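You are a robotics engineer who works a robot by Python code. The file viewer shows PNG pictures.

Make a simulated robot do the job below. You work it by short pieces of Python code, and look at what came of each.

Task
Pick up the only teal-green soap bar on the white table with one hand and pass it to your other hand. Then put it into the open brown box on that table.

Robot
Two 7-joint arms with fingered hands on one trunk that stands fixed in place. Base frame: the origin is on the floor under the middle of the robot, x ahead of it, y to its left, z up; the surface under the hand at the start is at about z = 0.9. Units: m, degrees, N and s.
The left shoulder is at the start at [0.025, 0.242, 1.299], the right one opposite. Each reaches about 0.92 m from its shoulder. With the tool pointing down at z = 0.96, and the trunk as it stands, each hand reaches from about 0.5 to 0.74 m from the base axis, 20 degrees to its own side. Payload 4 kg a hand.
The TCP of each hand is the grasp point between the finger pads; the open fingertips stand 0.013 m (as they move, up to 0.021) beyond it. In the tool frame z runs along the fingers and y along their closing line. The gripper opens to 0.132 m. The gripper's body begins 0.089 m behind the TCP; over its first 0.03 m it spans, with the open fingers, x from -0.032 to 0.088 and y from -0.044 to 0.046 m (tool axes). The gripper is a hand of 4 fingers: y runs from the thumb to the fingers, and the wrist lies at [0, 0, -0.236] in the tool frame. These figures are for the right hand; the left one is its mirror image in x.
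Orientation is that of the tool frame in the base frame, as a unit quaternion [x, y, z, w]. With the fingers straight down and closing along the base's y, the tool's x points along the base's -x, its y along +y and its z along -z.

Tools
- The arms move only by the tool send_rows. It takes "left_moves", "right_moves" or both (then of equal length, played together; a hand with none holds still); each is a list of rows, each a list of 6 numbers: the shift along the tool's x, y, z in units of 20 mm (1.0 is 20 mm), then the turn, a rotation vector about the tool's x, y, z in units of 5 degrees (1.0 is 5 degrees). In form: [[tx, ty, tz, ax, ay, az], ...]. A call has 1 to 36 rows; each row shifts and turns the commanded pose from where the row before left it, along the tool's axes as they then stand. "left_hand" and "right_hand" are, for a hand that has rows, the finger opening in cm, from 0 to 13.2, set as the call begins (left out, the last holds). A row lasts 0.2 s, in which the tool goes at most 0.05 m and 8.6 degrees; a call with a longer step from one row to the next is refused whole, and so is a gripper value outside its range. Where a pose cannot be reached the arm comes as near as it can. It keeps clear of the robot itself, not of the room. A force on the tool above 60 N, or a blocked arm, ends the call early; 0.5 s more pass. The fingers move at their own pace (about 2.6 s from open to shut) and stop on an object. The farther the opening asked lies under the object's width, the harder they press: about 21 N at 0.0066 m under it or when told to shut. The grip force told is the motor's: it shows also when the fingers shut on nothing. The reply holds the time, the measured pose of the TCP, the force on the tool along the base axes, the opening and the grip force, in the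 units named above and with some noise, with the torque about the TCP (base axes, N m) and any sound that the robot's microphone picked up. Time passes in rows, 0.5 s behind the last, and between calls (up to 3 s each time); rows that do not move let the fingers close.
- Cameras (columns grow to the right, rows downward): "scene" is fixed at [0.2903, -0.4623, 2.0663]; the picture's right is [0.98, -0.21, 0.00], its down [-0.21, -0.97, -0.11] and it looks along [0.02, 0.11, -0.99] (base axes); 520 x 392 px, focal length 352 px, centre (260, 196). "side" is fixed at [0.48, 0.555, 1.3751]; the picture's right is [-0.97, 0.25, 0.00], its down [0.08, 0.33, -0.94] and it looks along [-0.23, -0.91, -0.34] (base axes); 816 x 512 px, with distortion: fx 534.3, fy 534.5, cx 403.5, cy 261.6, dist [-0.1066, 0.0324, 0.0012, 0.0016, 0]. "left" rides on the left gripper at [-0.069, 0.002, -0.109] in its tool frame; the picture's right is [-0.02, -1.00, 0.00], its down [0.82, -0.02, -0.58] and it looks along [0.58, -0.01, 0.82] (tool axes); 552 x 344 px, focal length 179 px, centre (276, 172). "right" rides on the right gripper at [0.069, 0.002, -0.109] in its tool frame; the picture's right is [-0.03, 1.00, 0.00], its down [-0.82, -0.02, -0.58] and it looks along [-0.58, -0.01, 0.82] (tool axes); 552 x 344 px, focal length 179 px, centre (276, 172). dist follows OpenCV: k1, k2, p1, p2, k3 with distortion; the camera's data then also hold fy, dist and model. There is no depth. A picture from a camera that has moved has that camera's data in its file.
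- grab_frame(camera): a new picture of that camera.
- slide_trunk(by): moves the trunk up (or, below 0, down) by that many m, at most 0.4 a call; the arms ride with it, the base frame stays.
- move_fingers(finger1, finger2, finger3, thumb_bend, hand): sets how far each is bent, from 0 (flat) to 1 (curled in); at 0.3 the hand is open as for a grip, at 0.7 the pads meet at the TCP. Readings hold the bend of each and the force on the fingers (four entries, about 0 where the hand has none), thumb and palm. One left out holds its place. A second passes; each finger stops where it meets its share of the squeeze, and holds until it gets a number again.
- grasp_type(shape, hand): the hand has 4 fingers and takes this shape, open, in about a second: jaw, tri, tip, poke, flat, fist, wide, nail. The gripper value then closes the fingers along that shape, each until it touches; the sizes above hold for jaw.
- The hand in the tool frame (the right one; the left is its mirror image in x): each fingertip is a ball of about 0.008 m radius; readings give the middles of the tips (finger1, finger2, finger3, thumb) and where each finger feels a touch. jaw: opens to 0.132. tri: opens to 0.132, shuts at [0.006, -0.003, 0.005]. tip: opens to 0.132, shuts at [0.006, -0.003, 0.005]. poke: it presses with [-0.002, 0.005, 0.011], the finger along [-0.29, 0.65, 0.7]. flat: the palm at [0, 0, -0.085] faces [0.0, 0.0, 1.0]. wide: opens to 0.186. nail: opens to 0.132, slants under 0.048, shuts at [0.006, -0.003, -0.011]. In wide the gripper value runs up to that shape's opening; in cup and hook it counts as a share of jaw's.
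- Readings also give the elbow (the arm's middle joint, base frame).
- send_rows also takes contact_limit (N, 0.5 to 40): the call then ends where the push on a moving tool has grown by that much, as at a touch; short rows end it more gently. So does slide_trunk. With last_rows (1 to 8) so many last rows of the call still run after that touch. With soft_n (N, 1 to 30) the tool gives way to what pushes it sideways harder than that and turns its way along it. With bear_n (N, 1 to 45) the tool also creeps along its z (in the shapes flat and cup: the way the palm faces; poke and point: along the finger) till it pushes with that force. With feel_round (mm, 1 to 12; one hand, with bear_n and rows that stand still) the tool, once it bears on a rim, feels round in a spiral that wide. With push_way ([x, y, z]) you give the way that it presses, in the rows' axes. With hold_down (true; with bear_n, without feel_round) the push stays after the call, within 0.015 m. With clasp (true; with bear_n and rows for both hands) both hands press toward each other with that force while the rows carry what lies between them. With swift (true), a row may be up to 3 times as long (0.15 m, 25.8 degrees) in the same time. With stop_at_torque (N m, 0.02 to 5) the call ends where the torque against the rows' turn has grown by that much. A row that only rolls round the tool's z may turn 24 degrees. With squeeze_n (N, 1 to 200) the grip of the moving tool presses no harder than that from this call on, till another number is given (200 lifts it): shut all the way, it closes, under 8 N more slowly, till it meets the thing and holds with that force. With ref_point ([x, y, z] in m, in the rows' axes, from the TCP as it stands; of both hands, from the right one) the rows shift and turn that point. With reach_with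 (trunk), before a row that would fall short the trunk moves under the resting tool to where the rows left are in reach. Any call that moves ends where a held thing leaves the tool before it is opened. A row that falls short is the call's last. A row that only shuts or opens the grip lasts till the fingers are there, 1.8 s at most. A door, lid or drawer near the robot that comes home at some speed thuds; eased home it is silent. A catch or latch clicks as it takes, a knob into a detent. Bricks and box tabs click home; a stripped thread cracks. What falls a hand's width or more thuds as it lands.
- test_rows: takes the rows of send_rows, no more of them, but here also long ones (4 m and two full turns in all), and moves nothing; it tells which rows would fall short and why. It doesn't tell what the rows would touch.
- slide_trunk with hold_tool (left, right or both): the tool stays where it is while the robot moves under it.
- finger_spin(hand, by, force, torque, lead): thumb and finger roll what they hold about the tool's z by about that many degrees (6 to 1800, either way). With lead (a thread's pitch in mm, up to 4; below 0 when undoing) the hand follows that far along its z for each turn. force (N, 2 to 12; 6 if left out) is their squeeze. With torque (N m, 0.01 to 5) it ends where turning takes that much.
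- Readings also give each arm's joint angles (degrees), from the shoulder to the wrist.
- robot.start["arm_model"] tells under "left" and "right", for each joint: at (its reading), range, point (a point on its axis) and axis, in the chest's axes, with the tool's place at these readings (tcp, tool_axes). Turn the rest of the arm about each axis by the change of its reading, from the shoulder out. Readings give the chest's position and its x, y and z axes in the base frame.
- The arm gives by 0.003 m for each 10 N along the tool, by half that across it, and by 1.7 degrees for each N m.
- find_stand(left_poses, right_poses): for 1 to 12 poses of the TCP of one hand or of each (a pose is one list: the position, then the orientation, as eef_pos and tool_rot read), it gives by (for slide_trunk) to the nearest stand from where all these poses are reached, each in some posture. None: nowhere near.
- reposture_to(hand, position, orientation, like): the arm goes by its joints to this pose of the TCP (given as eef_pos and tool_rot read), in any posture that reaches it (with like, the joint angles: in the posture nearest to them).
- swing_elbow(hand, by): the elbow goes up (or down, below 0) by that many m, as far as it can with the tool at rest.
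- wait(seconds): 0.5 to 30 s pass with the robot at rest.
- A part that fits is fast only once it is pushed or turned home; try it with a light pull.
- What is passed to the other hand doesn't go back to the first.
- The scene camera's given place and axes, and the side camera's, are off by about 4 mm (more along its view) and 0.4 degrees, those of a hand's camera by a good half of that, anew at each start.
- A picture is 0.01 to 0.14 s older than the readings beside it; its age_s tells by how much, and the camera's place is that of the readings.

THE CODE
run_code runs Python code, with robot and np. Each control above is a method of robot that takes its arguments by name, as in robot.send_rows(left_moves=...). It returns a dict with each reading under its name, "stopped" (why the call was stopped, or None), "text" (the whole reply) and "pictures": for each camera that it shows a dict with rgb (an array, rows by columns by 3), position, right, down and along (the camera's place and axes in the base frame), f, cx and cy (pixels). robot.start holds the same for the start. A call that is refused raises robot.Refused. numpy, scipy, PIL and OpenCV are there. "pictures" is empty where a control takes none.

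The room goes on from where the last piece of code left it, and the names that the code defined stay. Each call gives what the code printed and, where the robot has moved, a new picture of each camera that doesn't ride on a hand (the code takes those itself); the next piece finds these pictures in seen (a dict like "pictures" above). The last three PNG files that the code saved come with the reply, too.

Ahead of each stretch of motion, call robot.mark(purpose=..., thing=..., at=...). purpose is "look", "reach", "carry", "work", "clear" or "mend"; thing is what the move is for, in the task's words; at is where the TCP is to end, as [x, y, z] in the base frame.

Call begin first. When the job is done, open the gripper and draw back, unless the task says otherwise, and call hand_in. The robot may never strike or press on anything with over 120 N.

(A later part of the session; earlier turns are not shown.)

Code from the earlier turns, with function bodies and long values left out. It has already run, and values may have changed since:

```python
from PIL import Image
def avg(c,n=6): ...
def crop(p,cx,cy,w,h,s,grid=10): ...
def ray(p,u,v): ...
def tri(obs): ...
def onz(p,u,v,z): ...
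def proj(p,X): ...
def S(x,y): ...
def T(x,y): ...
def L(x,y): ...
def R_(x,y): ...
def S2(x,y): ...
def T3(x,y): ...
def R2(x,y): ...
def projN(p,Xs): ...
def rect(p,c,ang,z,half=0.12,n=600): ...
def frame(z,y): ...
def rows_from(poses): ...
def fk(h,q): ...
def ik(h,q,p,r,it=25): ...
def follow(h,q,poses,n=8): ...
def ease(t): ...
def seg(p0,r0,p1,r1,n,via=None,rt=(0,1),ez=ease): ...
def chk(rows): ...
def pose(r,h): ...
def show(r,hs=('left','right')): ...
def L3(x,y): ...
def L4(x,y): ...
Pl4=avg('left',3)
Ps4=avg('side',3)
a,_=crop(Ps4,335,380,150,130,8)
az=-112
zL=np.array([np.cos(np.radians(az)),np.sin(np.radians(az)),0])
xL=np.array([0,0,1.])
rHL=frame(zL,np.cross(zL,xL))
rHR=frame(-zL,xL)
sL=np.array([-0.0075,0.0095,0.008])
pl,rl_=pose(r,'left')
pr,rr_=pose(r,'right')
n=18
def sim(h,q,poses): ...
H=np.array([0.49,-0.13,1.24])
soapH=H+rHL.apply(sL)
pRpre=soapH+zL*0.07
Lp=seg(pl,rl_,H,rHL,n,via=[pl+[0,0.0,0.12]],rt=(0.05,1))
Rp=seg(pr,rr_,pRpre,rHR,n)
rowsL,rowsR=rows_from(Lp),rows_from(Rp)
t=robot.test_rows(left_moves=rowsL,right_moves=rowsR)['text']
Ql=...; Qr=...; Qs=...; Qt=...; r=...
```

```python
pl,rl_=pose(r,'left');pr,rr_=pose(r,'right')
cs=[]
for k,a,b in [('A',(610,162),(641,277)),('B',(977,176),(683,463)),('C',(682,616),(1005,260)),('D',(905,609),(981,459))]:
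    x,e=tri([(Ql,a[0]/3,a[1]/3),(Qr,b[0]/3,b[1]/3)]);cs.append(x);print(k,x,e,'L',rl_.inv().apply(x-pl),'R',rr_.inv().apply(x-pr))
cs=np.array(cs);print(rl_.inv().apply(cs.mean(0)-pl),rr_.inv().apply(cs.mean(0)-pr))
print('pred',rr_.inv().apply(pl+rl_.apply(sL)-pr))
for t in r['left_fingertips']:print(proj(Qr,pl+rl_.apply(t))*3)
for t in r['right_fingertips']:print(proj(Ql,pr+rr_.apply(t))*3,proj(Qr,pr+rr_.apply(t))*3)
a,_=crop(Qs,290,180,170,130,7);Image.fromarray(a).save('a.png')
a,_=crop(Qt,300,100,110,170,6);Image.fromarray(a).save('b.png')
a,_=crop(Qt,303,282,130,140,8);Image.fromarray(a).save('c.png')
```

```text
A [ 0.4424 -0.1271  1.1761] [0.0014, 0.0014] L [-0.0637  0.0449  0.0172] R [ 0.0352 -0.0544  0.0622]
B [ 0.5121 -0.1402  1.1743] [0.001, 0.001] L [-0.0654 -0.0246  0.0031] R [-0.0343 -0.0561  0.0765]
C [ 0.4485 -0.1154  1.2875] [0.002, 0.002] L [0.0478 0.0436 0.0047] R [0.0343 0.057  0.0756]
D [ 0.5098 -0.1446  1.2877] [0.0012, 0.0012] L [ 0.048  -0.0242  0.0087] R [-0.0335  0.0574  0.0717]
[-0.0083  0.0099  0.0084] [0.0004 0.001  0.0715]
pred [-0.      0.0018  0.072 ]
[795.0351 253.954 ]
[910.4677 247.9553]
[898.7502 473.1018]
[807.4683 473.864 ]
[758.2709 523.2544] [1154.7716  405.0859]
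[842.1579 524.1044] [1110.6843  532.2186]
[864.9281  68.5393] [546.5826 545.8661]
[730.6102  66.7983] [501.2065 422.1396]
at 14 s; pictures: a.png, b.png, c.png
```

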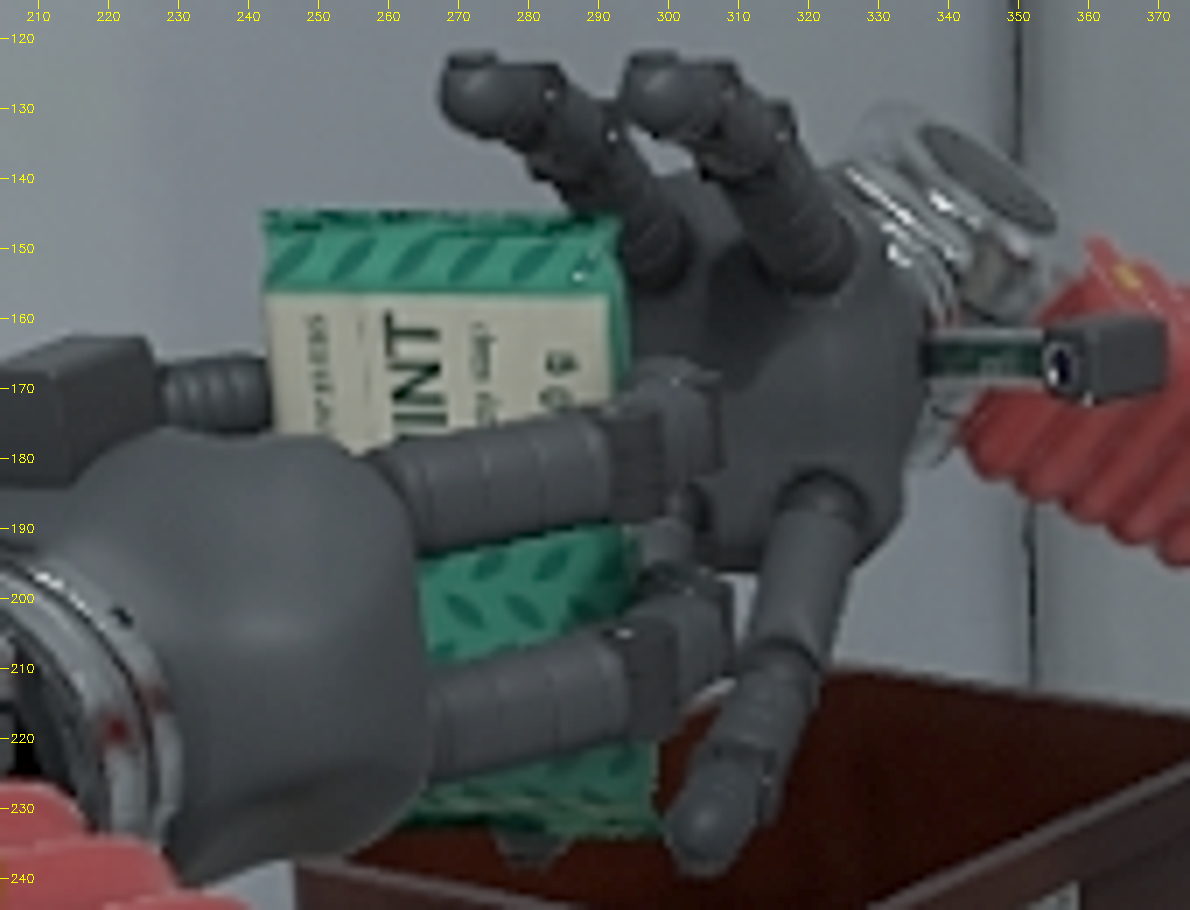

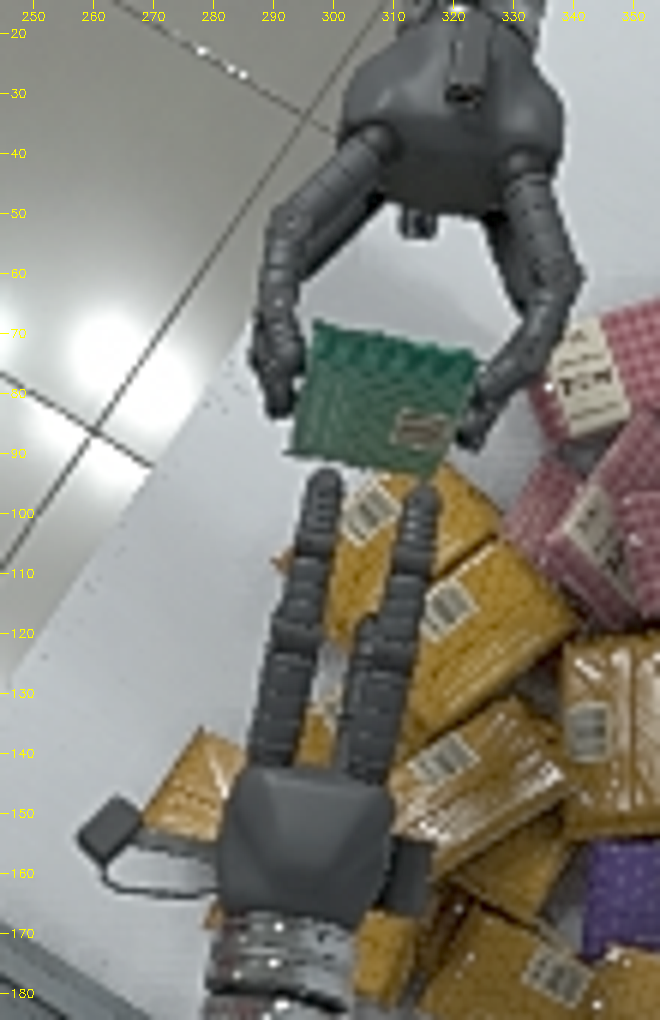

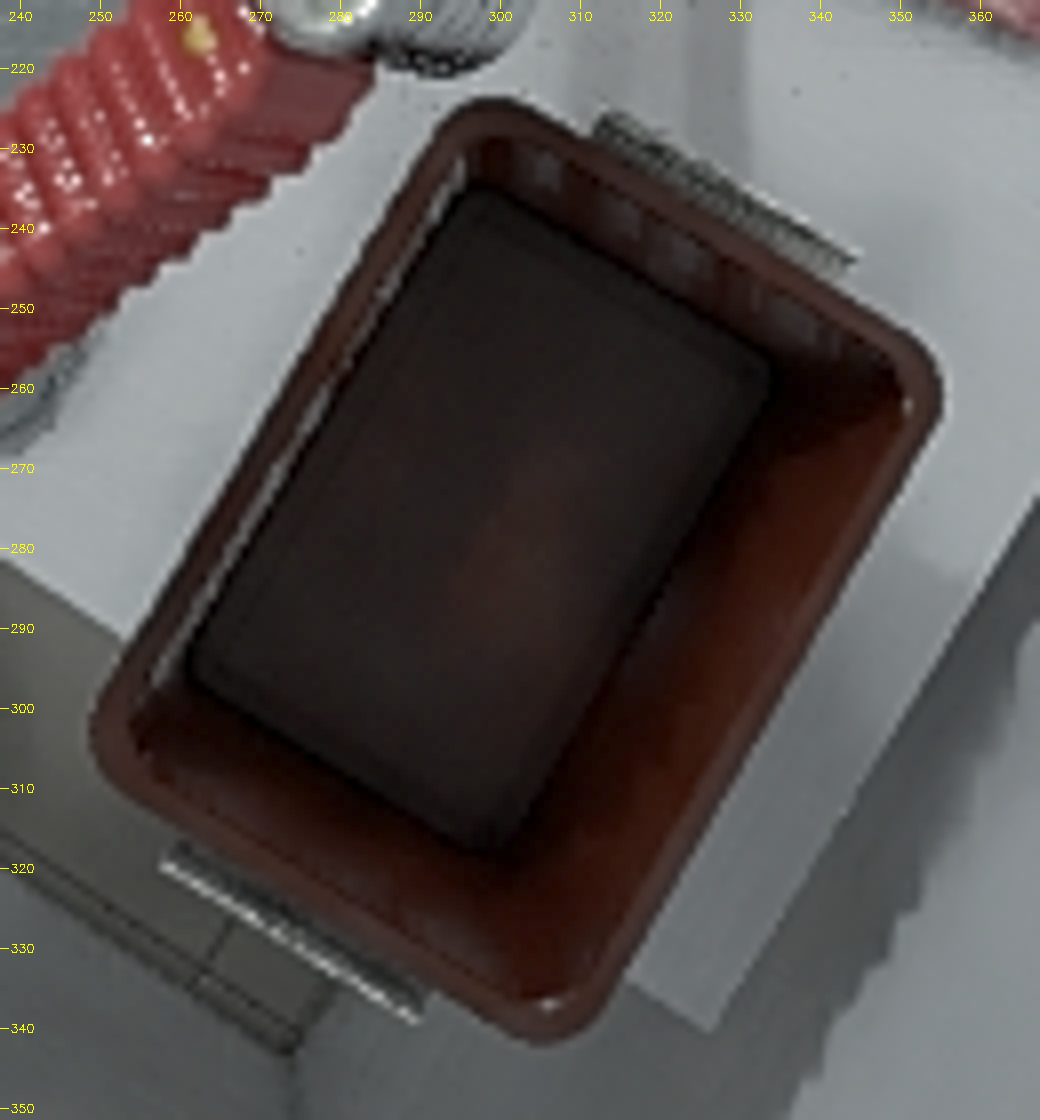

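```python
goal=pr+rr_.apply([0.0003,0.0012,0.0705])
robot.mark(purpose='reach',thing='teal-green soap bar in the left hand',at=[float(v) for v in goal])
rows=rows_from(seg(pr,rr_,goal,rr_,7));chk(rows)
r=robot.send_rows(right_moves=rows);print(r['stopped'],r['right_eef_pos'],goal,r['right_contact_force'],r['right_finger forces'],r['left_contact_force'])
if r['stopped'] is None and max(r['right_finger forces'])<1 and np.linalg.norm(np.array(r['right_eef_pos'])-goal)<0.003:
    r=robot.send_rows(right_moves=[[0]*6]*2,right_hand=0,squeeze_n=12)
print(r['text'])
Ql=avg('left',3);Qr=avg('right',3);Qs=avg('side',3)
Image.fromarray(Ql['rgb']).resize((1656,1032),Image.BICUBIC).save('a.png')
Image.fromarray(Qr['rgb']).resize((1656,1032),Image.BICUBIC).save('b.png')
a,_=crop(Qs,280,185,170,130,7);Image.fromarray(a).save('c.png')
```

```text
rows 7 max step 0.015006682410228771 max turn 0.0
None [0.478, -0.1331, 1.2351] [ 0.4779 -0.1328  1.2317] [-0.6, -0.4, 0.0] [0.0, 0.0, 0.0, 0.0, 0.0, 0.1] [-0.1, 0.5, -1.4]
time_s: 16.6
left_eef_pos: [0.4905, -0.1277, 1.2396]
left_tool_rot: [0.393, -0.585, 0.396, 0.589]
left_contact_force: [-0.1, 0.5, -1.4]
left_moment: [-0.01, 0.02, 0.0]
left_width: 0.0578
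left_grip_force: 13.9
left_shape: jaw
left_bend: [0.45, 0.45, 0.57, 0.56]
left_finger forces: [12.1, 12.3, 12.1, 0.0, 12.5, 0.0]
left_fingertips: [[-0.0179, 0.0491, 0.0048], [0.0177, 0.0498, 0.0048], [0.018, -0.0302, 0.0054], [-0.0179, -0.0301, 0.0043]]
left_touch: [[-0.018, 0.0446, 0.0049], [0.0177, 0.044, 0.0055], [0.0178, -0.0251, 0.0046], [-0.0179, -0.024, 0.0055]]
left_joint angles: [68.5, 16.7, -62.0, 75.0, -33.6, 63.1, 14.7]
left_elbow: [0.3494, 0.3185, 1.177]
right_eef_pos: [0.478, -0.1331, 1.2351]
right_tool_rot: [0.136, 0.694, 0.694, 0.135]
right_contact_force: [-0.6, -0.4, 0.0]
right_moment: [-0.02, 0.02, 0.01]
right_width: 0.1318
right_grip_force: 0.0
right_shape: jaw
right_bend: [0.3, 0.3, 0.3, 0.3]
right_finger forces: [0.0, 0.0, 0.0, 0.0, 0.0, 0.1]
right_fingertips: [[0.018, 0.0742, 0.0054], [-0.0174, 0.0741, 0.0051], [-0.0179, -0.0744, 0.0043], [0.0172, -0.0739, 0.0055]]
right_joint angles: [21.9, 48.8, -12.2, 122.1, -67.7, 42.1, 137.5]
right_elbow: [0.1402, -0.5034, 1.0895]
right joints allow a turn about the tool's z of: [140.0, -310.0]
trunk travel left (down, up): [-0.526, 0.23]
chest position: [0.006, -0.0002, 1.2984]
chest axes: [[0.9998, 0.0, -0.0211], [0.0, 1.0, 0.0], [0.0211, 0.0, 0.9998]]
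at 17 s; pictures: scene, side, a.png, b.png, c.png
```

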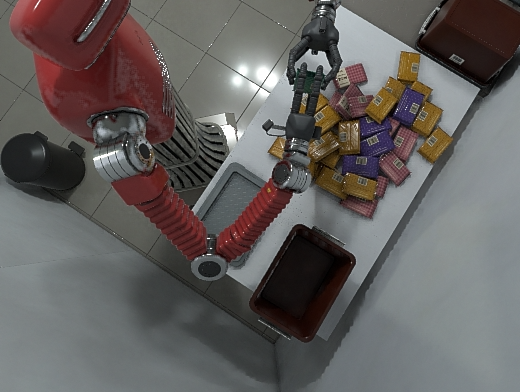

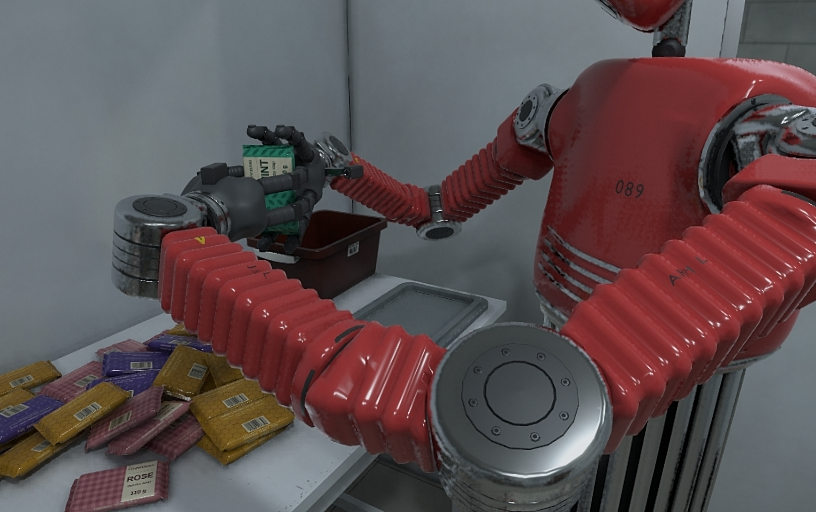

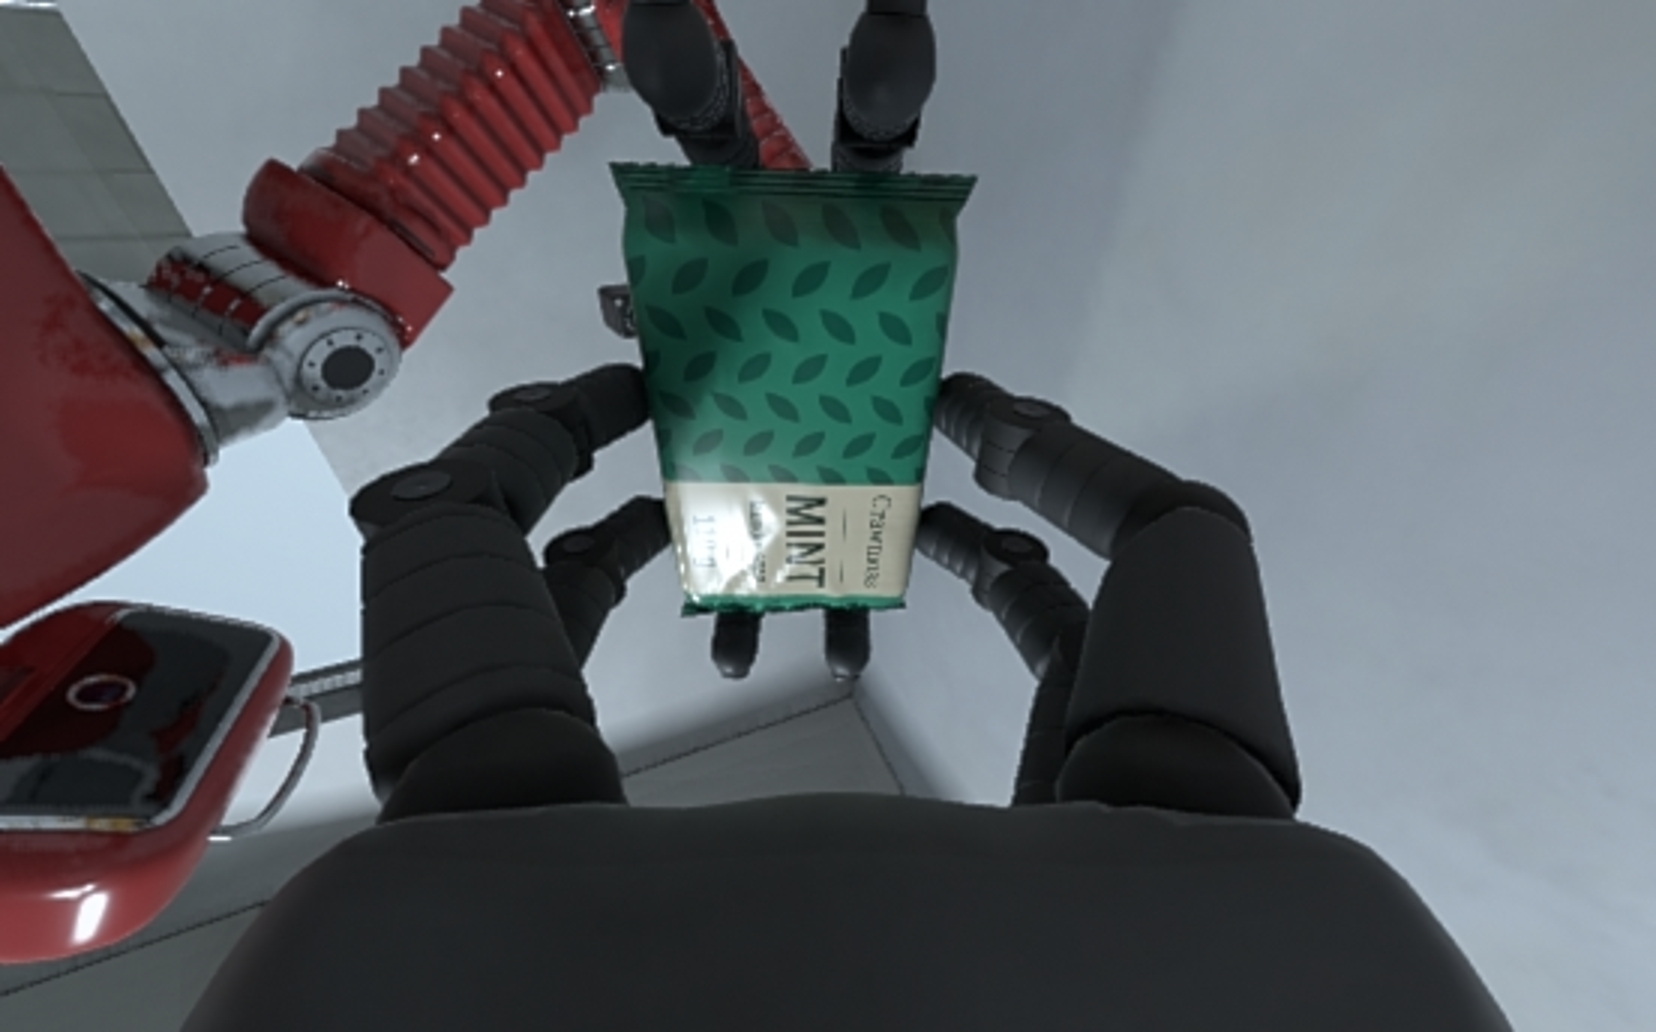

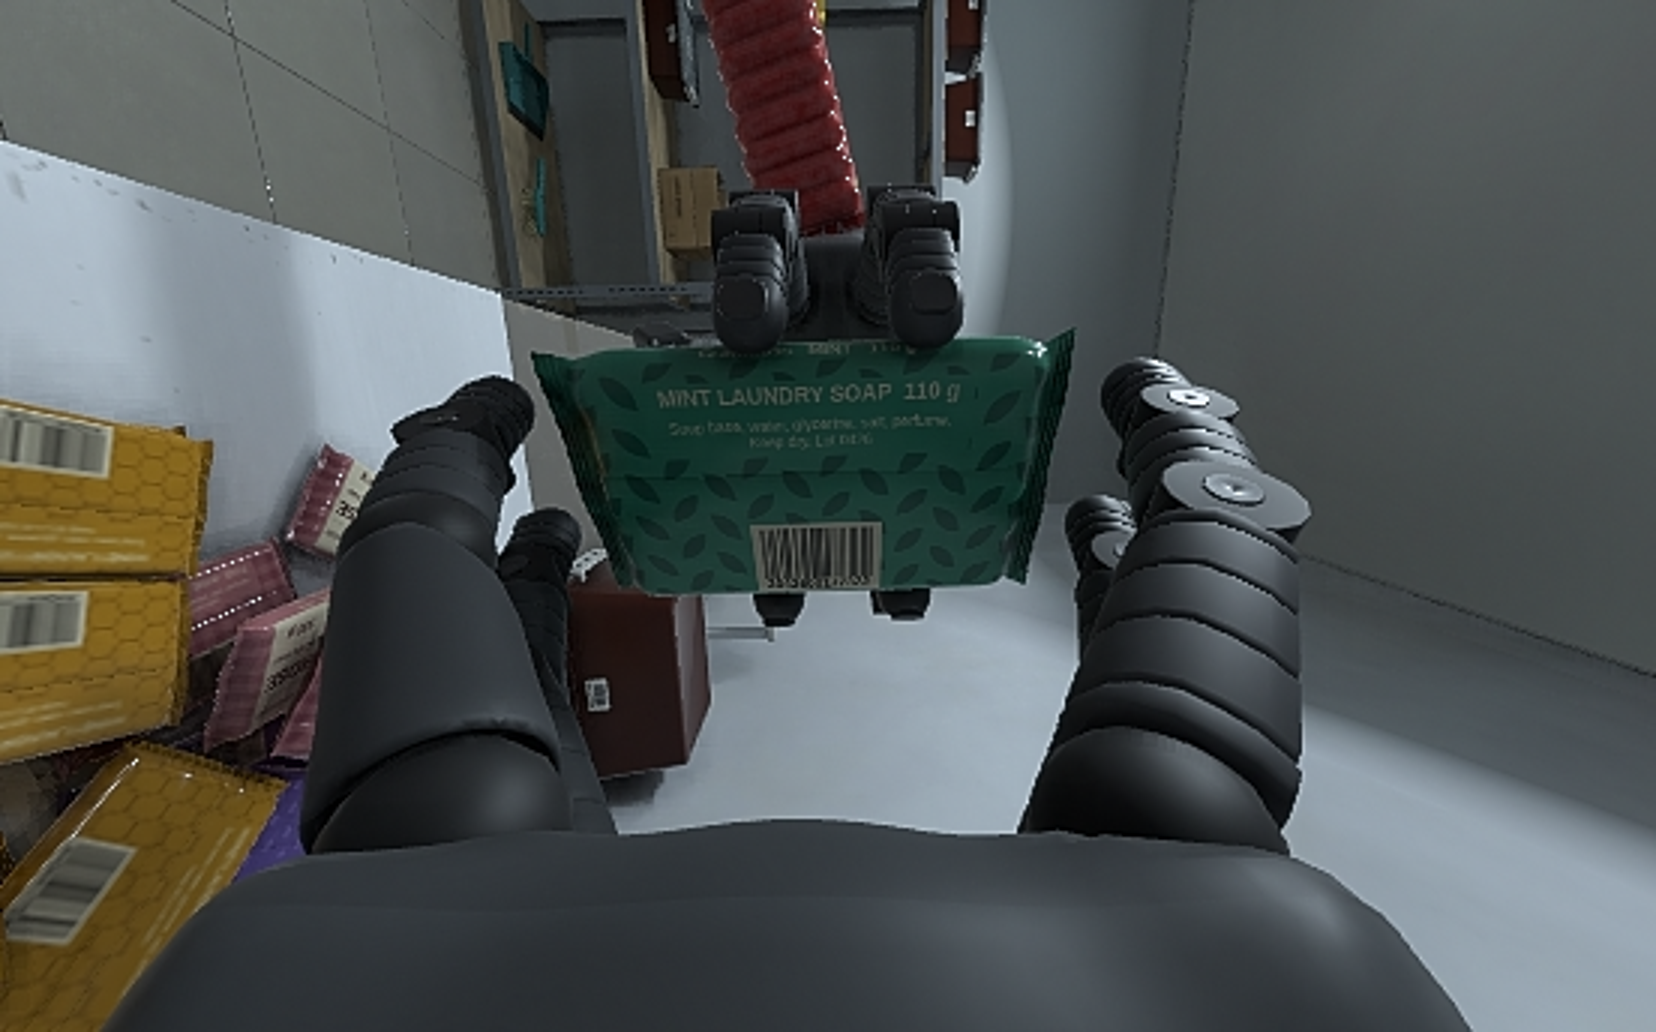

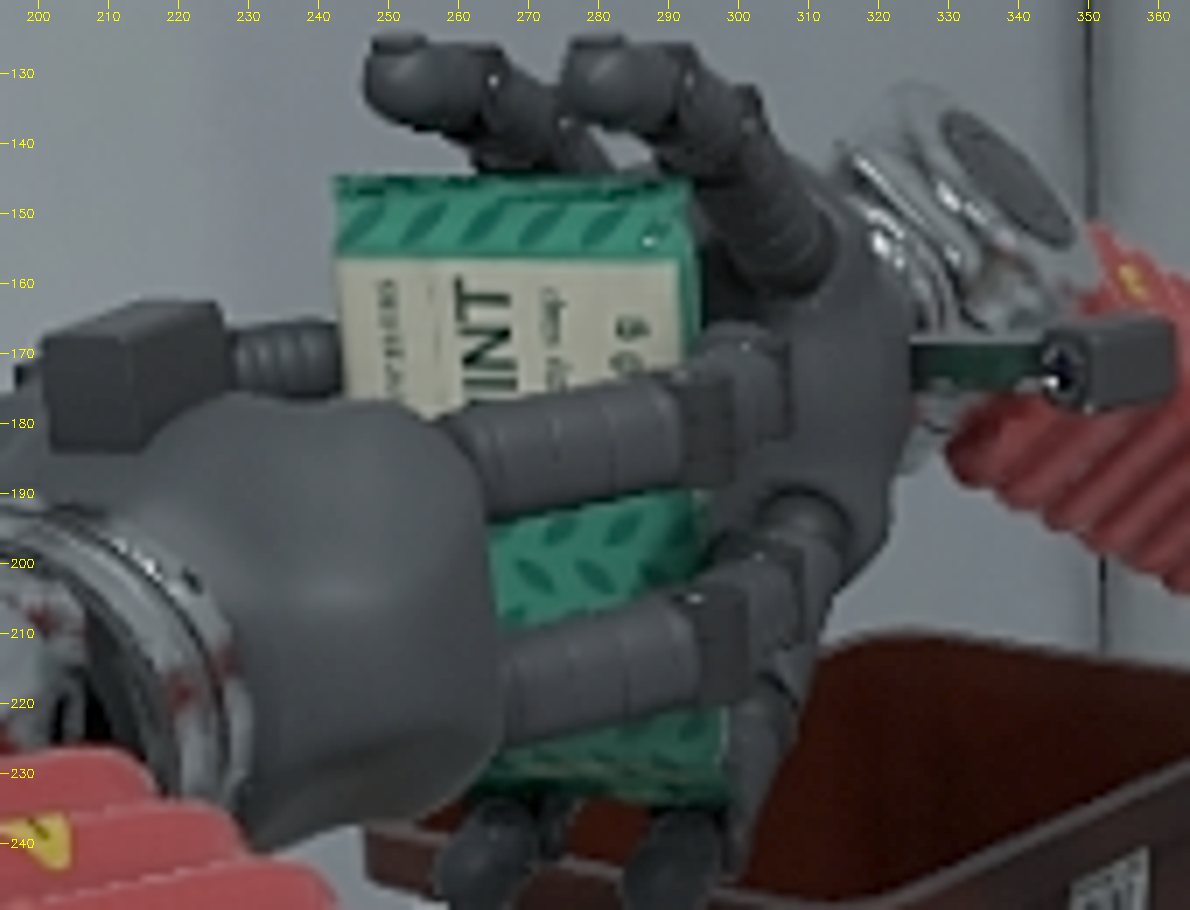

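```python
r=robot.send_rows(right_moves=[[0,-0.12,0,0,0,0],[0]*6,[0]*6],right_hand=0,squeeze_n=12)
print(r['text'])
Ql=avg('left',3);Qr=avg('right',3);Qs=avg('side',3)
Image.fromarray(Ql['rgb']).resize((1656,1032),Image.BICUBIC).save('a.png')
Image.fromarray(Qr['rgb']).resize((1656,1032),Image.BICUBIC).save('b.png')
a,_=crop(Qs,280,185,170,130,7);Image.fromarray(a).save('c.png')
```

```text
time_s: 17.7
left_eef_pos: [0.4905, -0.1278, 1.2395]
left_tool_rot: [0.393, -0.585, 0.396, 0.589]
left_contact_force: [0.7, -0.4, -0.6]
left_mean force: [-0.43, -0.18, -1.58]
left_moment: [0.01, 0.0, -0.03]
left_width: 0.0578
left_grip_force: 14.9
left_shape: jaw
left_bend: [0.45, 0.45, 0.57, 0.56]
left_finger forces: [12.4, 12.3, 12.0, 0.0, 12.4, 0.0]
left_fingertips: [[-0.0179, 0.0491, 0.0048], [0.0177, 0.0498, 0.0048], [0.018, -0.0302, 0.0054], [-0.0179, -0.0301, 0.0043]]
left_touch: [[-0.0181, 0.0449, 0.0047], [0.0174, 0.0432, 0.0051], [0.0181, -0.0255, 0.0054], [-0.0178, -0.0251, 0.0053]]
left_joint angles: [68.5, 16.7, -62.0, 75.1, -33.6, 63.1, 14.7]
left_elbow: [0.3494, 0.3185, 1.177]
right_eef_pos: [0.4767, -0.1342, 1.232]
right_tool_rot: [0.136, 0.694, 0.694, 0.134]
right_contact_force: [-0.7, 0.4, 0.5]
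right_mean force: [0.09, 0.16, 0.37]
right_moment: [-0.01, 0.04, 0.01]
right_width: 0.1151
right_grip_force: 4.2
right_shape: jaw
right_bend: [0.35, 0.35, 0.36, 0.35]
right_finger forces: [0.3, 0.4, 0.7, 0.0, 0.5, 0.1]
right_fingertips: [[0.0178, 0.0667, 0.005], [-0.0179, 0.0664, 0.0048], [-0.0176, -0.0639, 0.0052], [0.0191, -0.0641, 0.0047]]
right_touch: [[0.018, 0.0587, 0.0043], [-0.0183, 0.0585, 0.004], [-0.0181, -0.0568, 0.0034], [0.0182, -0.0567, 0.0041]]
right_joint angles: [21.6, 48.6, -12.3, 122.0, -67.7, 42.1, 137.1]
right_elbow: [0.1349, -0.503, 1.0867]
right joints allow a turn about the tool's z of: [140.0, -310.0]
trunk travel left (down, up): [-0.526, 0.23]
chest position: [0.006, -0.0002, 1.2984]
chest axes: [[0.9998, 0.0, -0.0212], [0.0, 1.0, 0.0], [0.0212, 0.0, 0.9998]]
at 18 s; pictures: scene, side, a.png, b.png, c.png
```

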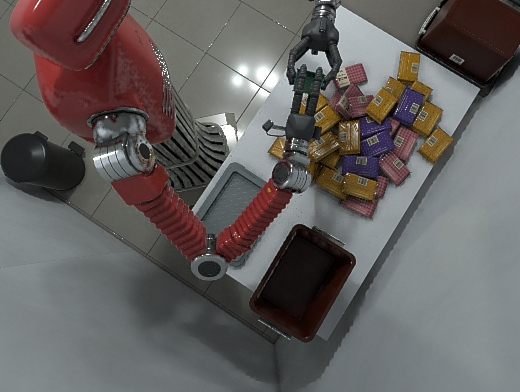

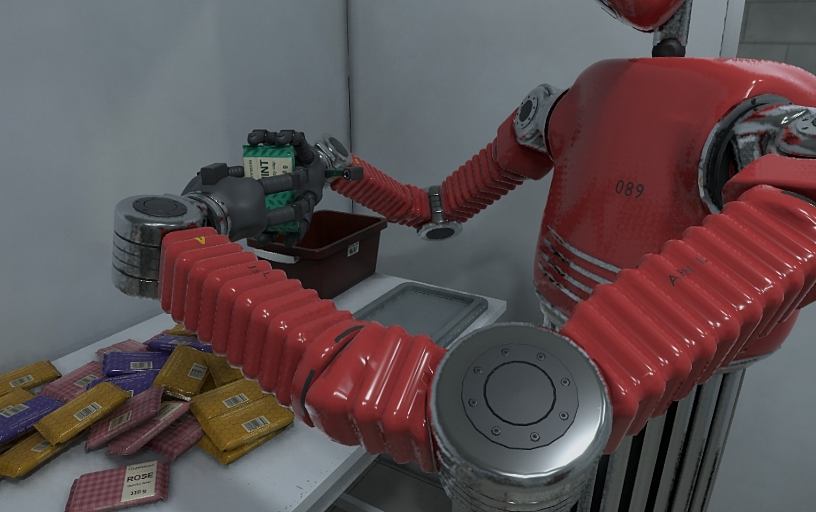

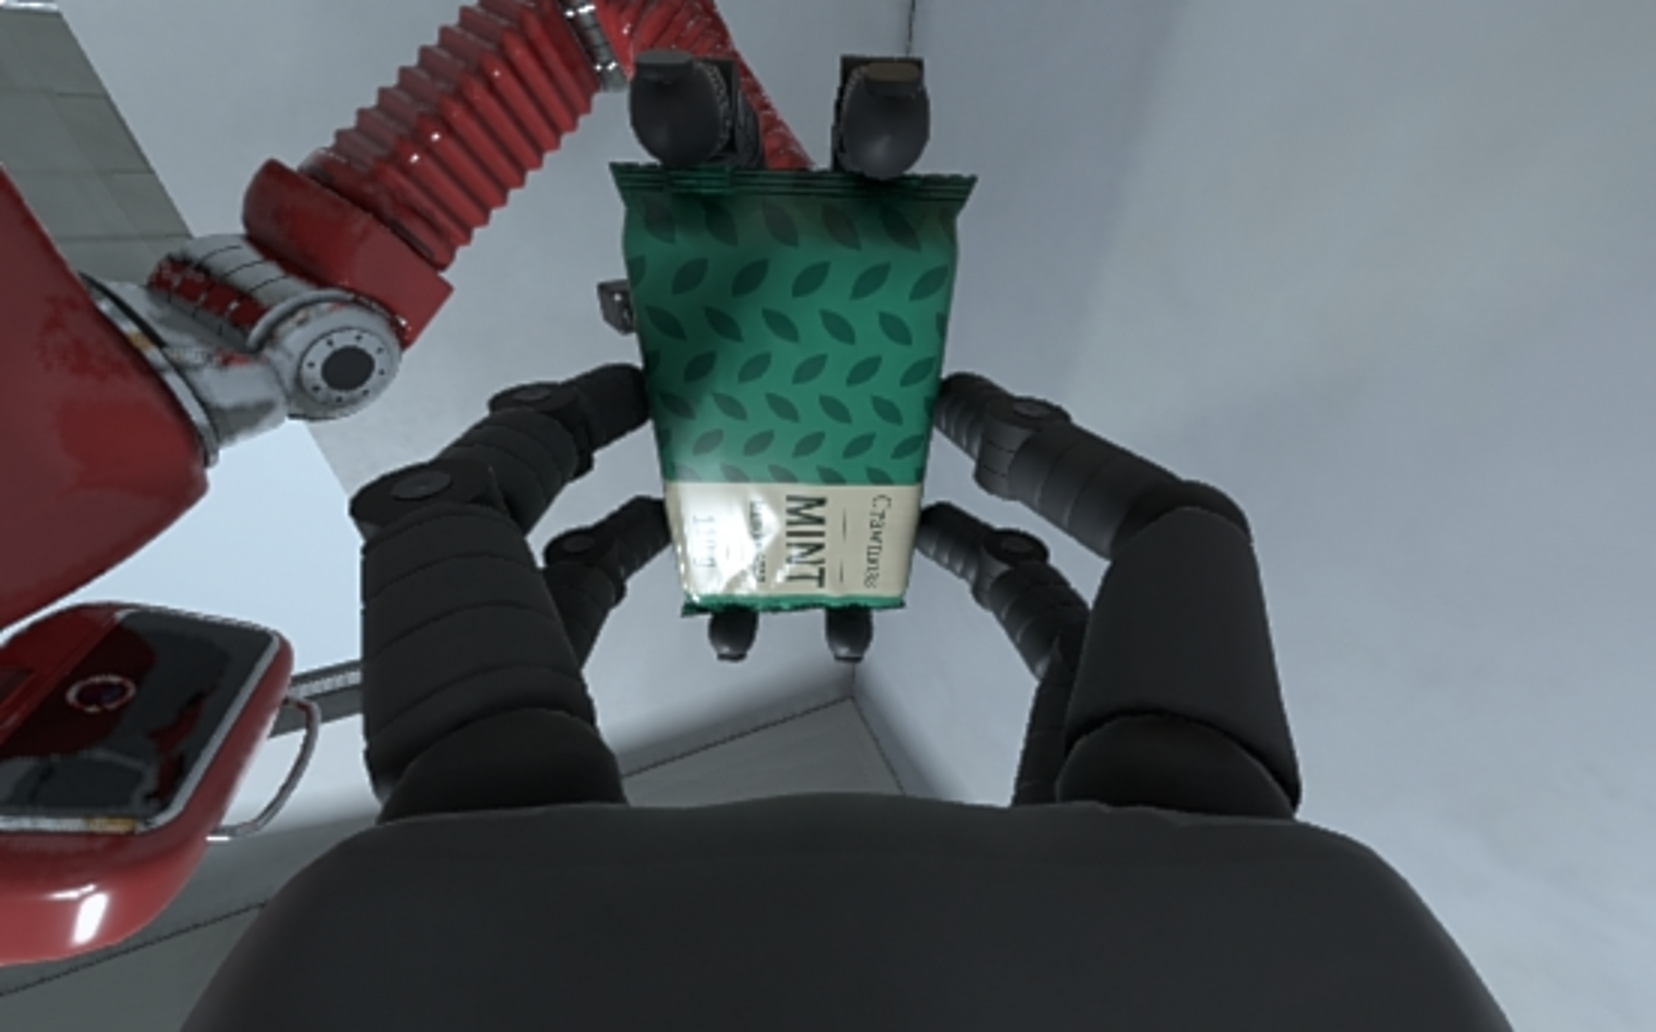

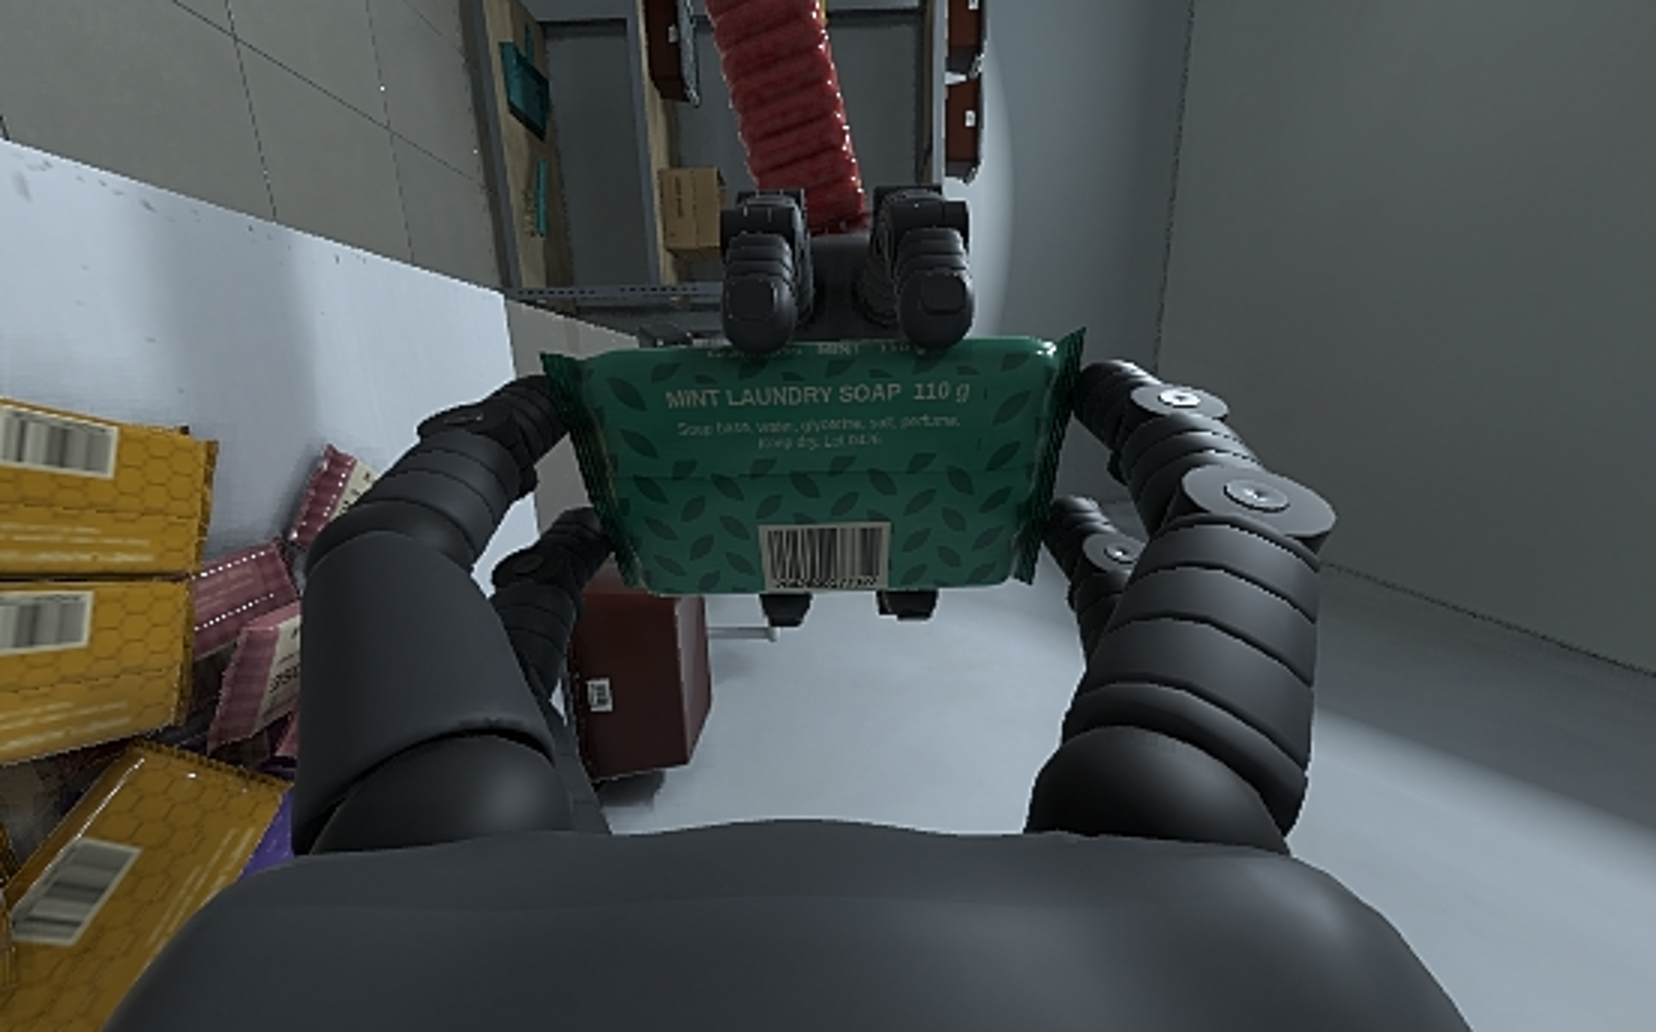

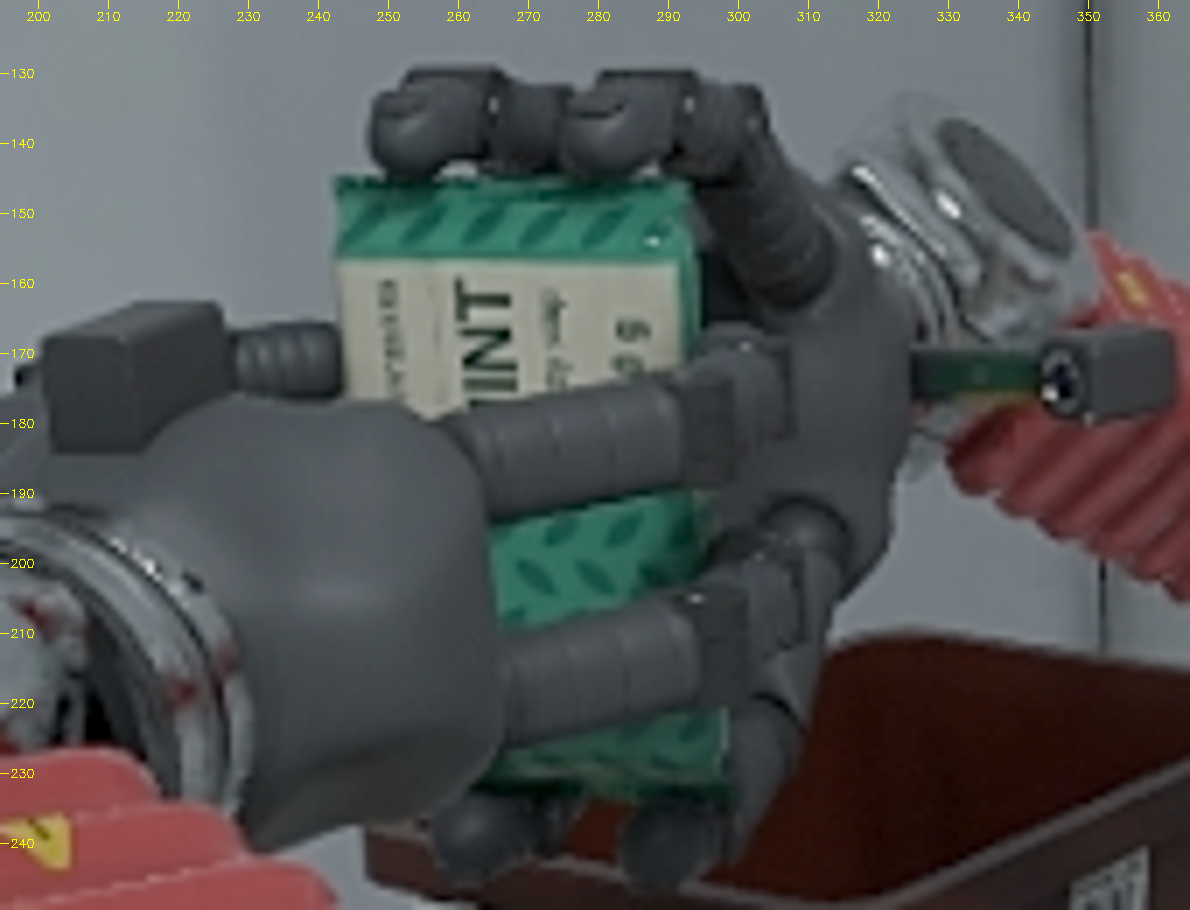

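```python
r=robot.wait(seconds=0.8)
print(r['text'])
```

```text
time_s: 18.5
left_eef_pos: [0.4904, -0.1279, 1.2392]
left_tool_rot: [0.393, -0.586, 0.396, 0.588]
left_contact_force: [-0.3, -0.6, -2.5]
left_mean force: [-0.16, 0.03, -1.99]
left_moment: [0.0, -0.06, -0.05]
left_width: 0.0578
left_grip_force: 14.6
left_shape: jaw
left_bend: [0.45, 0.45, 0.56, 0.56]
left_finger forces: [12.3, 12.2, 11.8, 0.0, 12.4, 0.1]
left_fingertips: [[-0.0179, 0.0491, 0.0048], [0.0177, 0.0498, 0.0048], [0.0182, -0.031, 0.0047], [-0.018, -0.0313, 0.0058]]
left_touch: [[-0.0179, 0.0439, 0.0045], [0.0179, 0.0442, 0.0053], [0.0178, -0.0258, 0.0049], [-0.018, -0.0244, 0.0058]]
left_joint angles: [68.5, 16.7, -62.0, 75.0, -33.7, 63.2, 14.6]
left_elbow: [0.3494, 0.3185, 1.177]
right_eef_pos: [0.4767, -0.1343, 1.2322]
right_tool_rot: [0.136, 0.694, 0.694, 0.134]
right_contact_force: [-0.5, 1.1, 0.7]
right_mean force: [0.07, 0.4, 1.29]
right_moment: [-0.02, 0.0, 0.02]
right_width: 0.1118
right_grip_force: 11.8
right_shape: jaw
right_bend: [0.36, 0.36, 0.37, 0.36]
right_finger forces: [10.4, 10.4, 10.3, 0.0, 9.2, 0.1]
right_fingertips: [[0.0175, 0.064, 0.0059], [-0.0179, 0.0632, 0.0057], [-0.0175, -0.062, 0.0058], [0.0181, -0.0627, 0.0061]]
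right_touch: [[0.0176, 0.0594, 0.005], [-0.0179, 0.0593, 0.0043], [-0.0176, -0.0572, 0.0033], [0.0177, -0.0571, 0.0026]]
right_joint angles: [21.7, 48.6, -12.3, 122.0, -67.6, 42.1, 137.1]
right_elbow: [0.1349, -0.503, 1.0867]
trunk travel left (down, up): [-0.526, 0.23]
chest position: [0.006, -0.0002, 1.2984]
chest axes: [[0.9998, 0.0, -0.0212], [0.0, 1.0, 0.0001], [0.0212, -0.0001, 0.9998]]
at 18 s; pictures: scene, side
```

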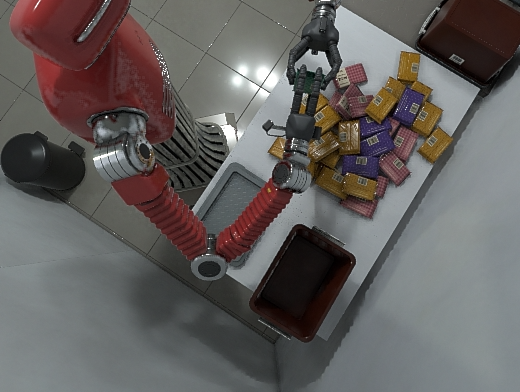

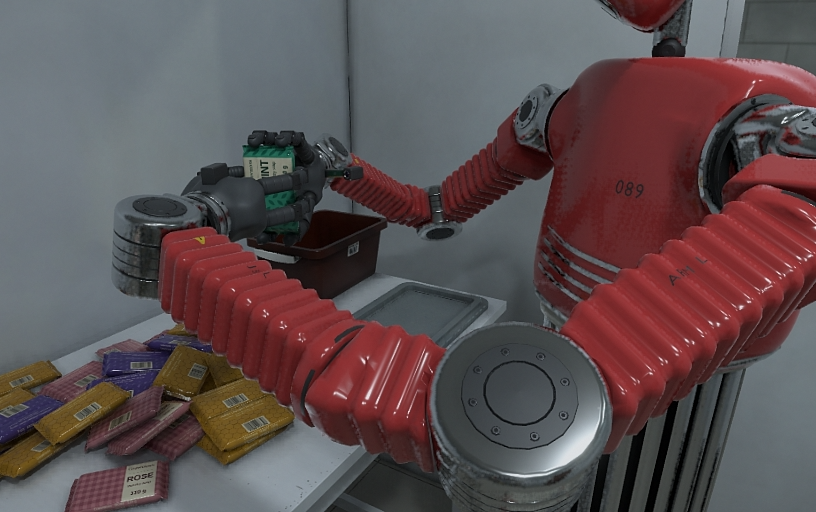

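```python
pl,rl_=pose(r,'left')
gl=pl+rl_.apply([0,0,-0.11])
robot.mark(purpose='clear',thing='teal-green soap bar',at=[float(v) for v in gl])
rows=[[0]*6]*5+rows_from(seg(pl,rl_,gl,rl_,7));chk(rows)
r=robot.send_rows(left_moves=rows,left_hand=12.0)
print(r['text'])
Ql=avg('left',3);Qr=avg('right',3);Qs=avg('side',3);Qt=avg('scene',5)
Image.fromarray(Ql['rgb']).resize((1104,688),Image.BICUBIC).save('a.png')
Image.fromarray(Qr['rgb']).resize((1656,1032),Image.BICUBIC).save('b.png')
```

```text
rows 12 max step 0.023411078717201172 max turn 0.0
time_s: 23.3
left_eef_pos: [0.5315, -0.0279, 1.2393]
left_tool_rot: [0.394, -0.586, 0.395, 0.588]
left_contact_force: [-0.1, 0.0, 0.5]
left_moment: [0.0, 0.0, 0.01]
left_width: 0.1217
left_grip_force: 0.0
left_shape: jaw
left_bend: [0.34, 0.34, 0.34, 0.33]
left_finger forces: [0.0, 0.0, 0.0, 0.1, 0.0, 0.0]
left_fingertips: [[-0.0182, 0.0677, 0.0062], [0.017, 0.068, 0.0057], [0.0188, -0.0681, 0.0052], [-0.0179, -0.0682, 0.0061]]
left_joint angles: [69.1, 23.3, -58.4, 67.6, -30.2, 76.7, 11.7]
left_elbow: [0.3435, 0.3575, 1.1882]
right_eef_pos: [0.4767, -0.1345, 1.2318]
right_tool_rot: [0.136, 0.694, 0.694, 0.134]
right_contact_force: [-0.1, 0.2, -0.4]
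right_moment: [0.0, 0.01, 0.0]
right_width: 0.1117
right_grip_force: 11.7
right_shape: jaw
right_bend: [0.36, 0.36, 0.37, 0.36]
right_finger forces: [10.4, 9.8, 11.4, 0.0, 10.0, 0.0]
right_fingertips: [[0.0175, 0.064, 0.0059], [-0.0179, 0.0632, 0.0057], [-0.0175, -0.062, 0.0058], [0.0181, -0.0627, 0.0061]]
right_touch: [[0.0182, 0.0581, 0.0053], [-0.0182, 0.0581, 0.004], [-0.0187, -0.0578, 0.0027], [0.0176, -0.0579, 0.0033]]
right_joint angles: [21.5, 48.6, -12.2, 122.0, -67.6, 42.1, 137.0]
right_elbow: [0.1381, -0.5034, 1.0866]
left joints allow a turn about the tool's z of: [200.0, -200.0]
trunk travel left (down, up): [-0.526, 0.23]
chest position: [0.006, -0.0003, 1.2984]
chest axes: [[0.9998, 0.0, -0.0212], [0.0, 1.0, 0.0001], [0.0212, -0.0001, 0.9998]]
at 23 s; pictures: scene, side, a.png, b.png
```

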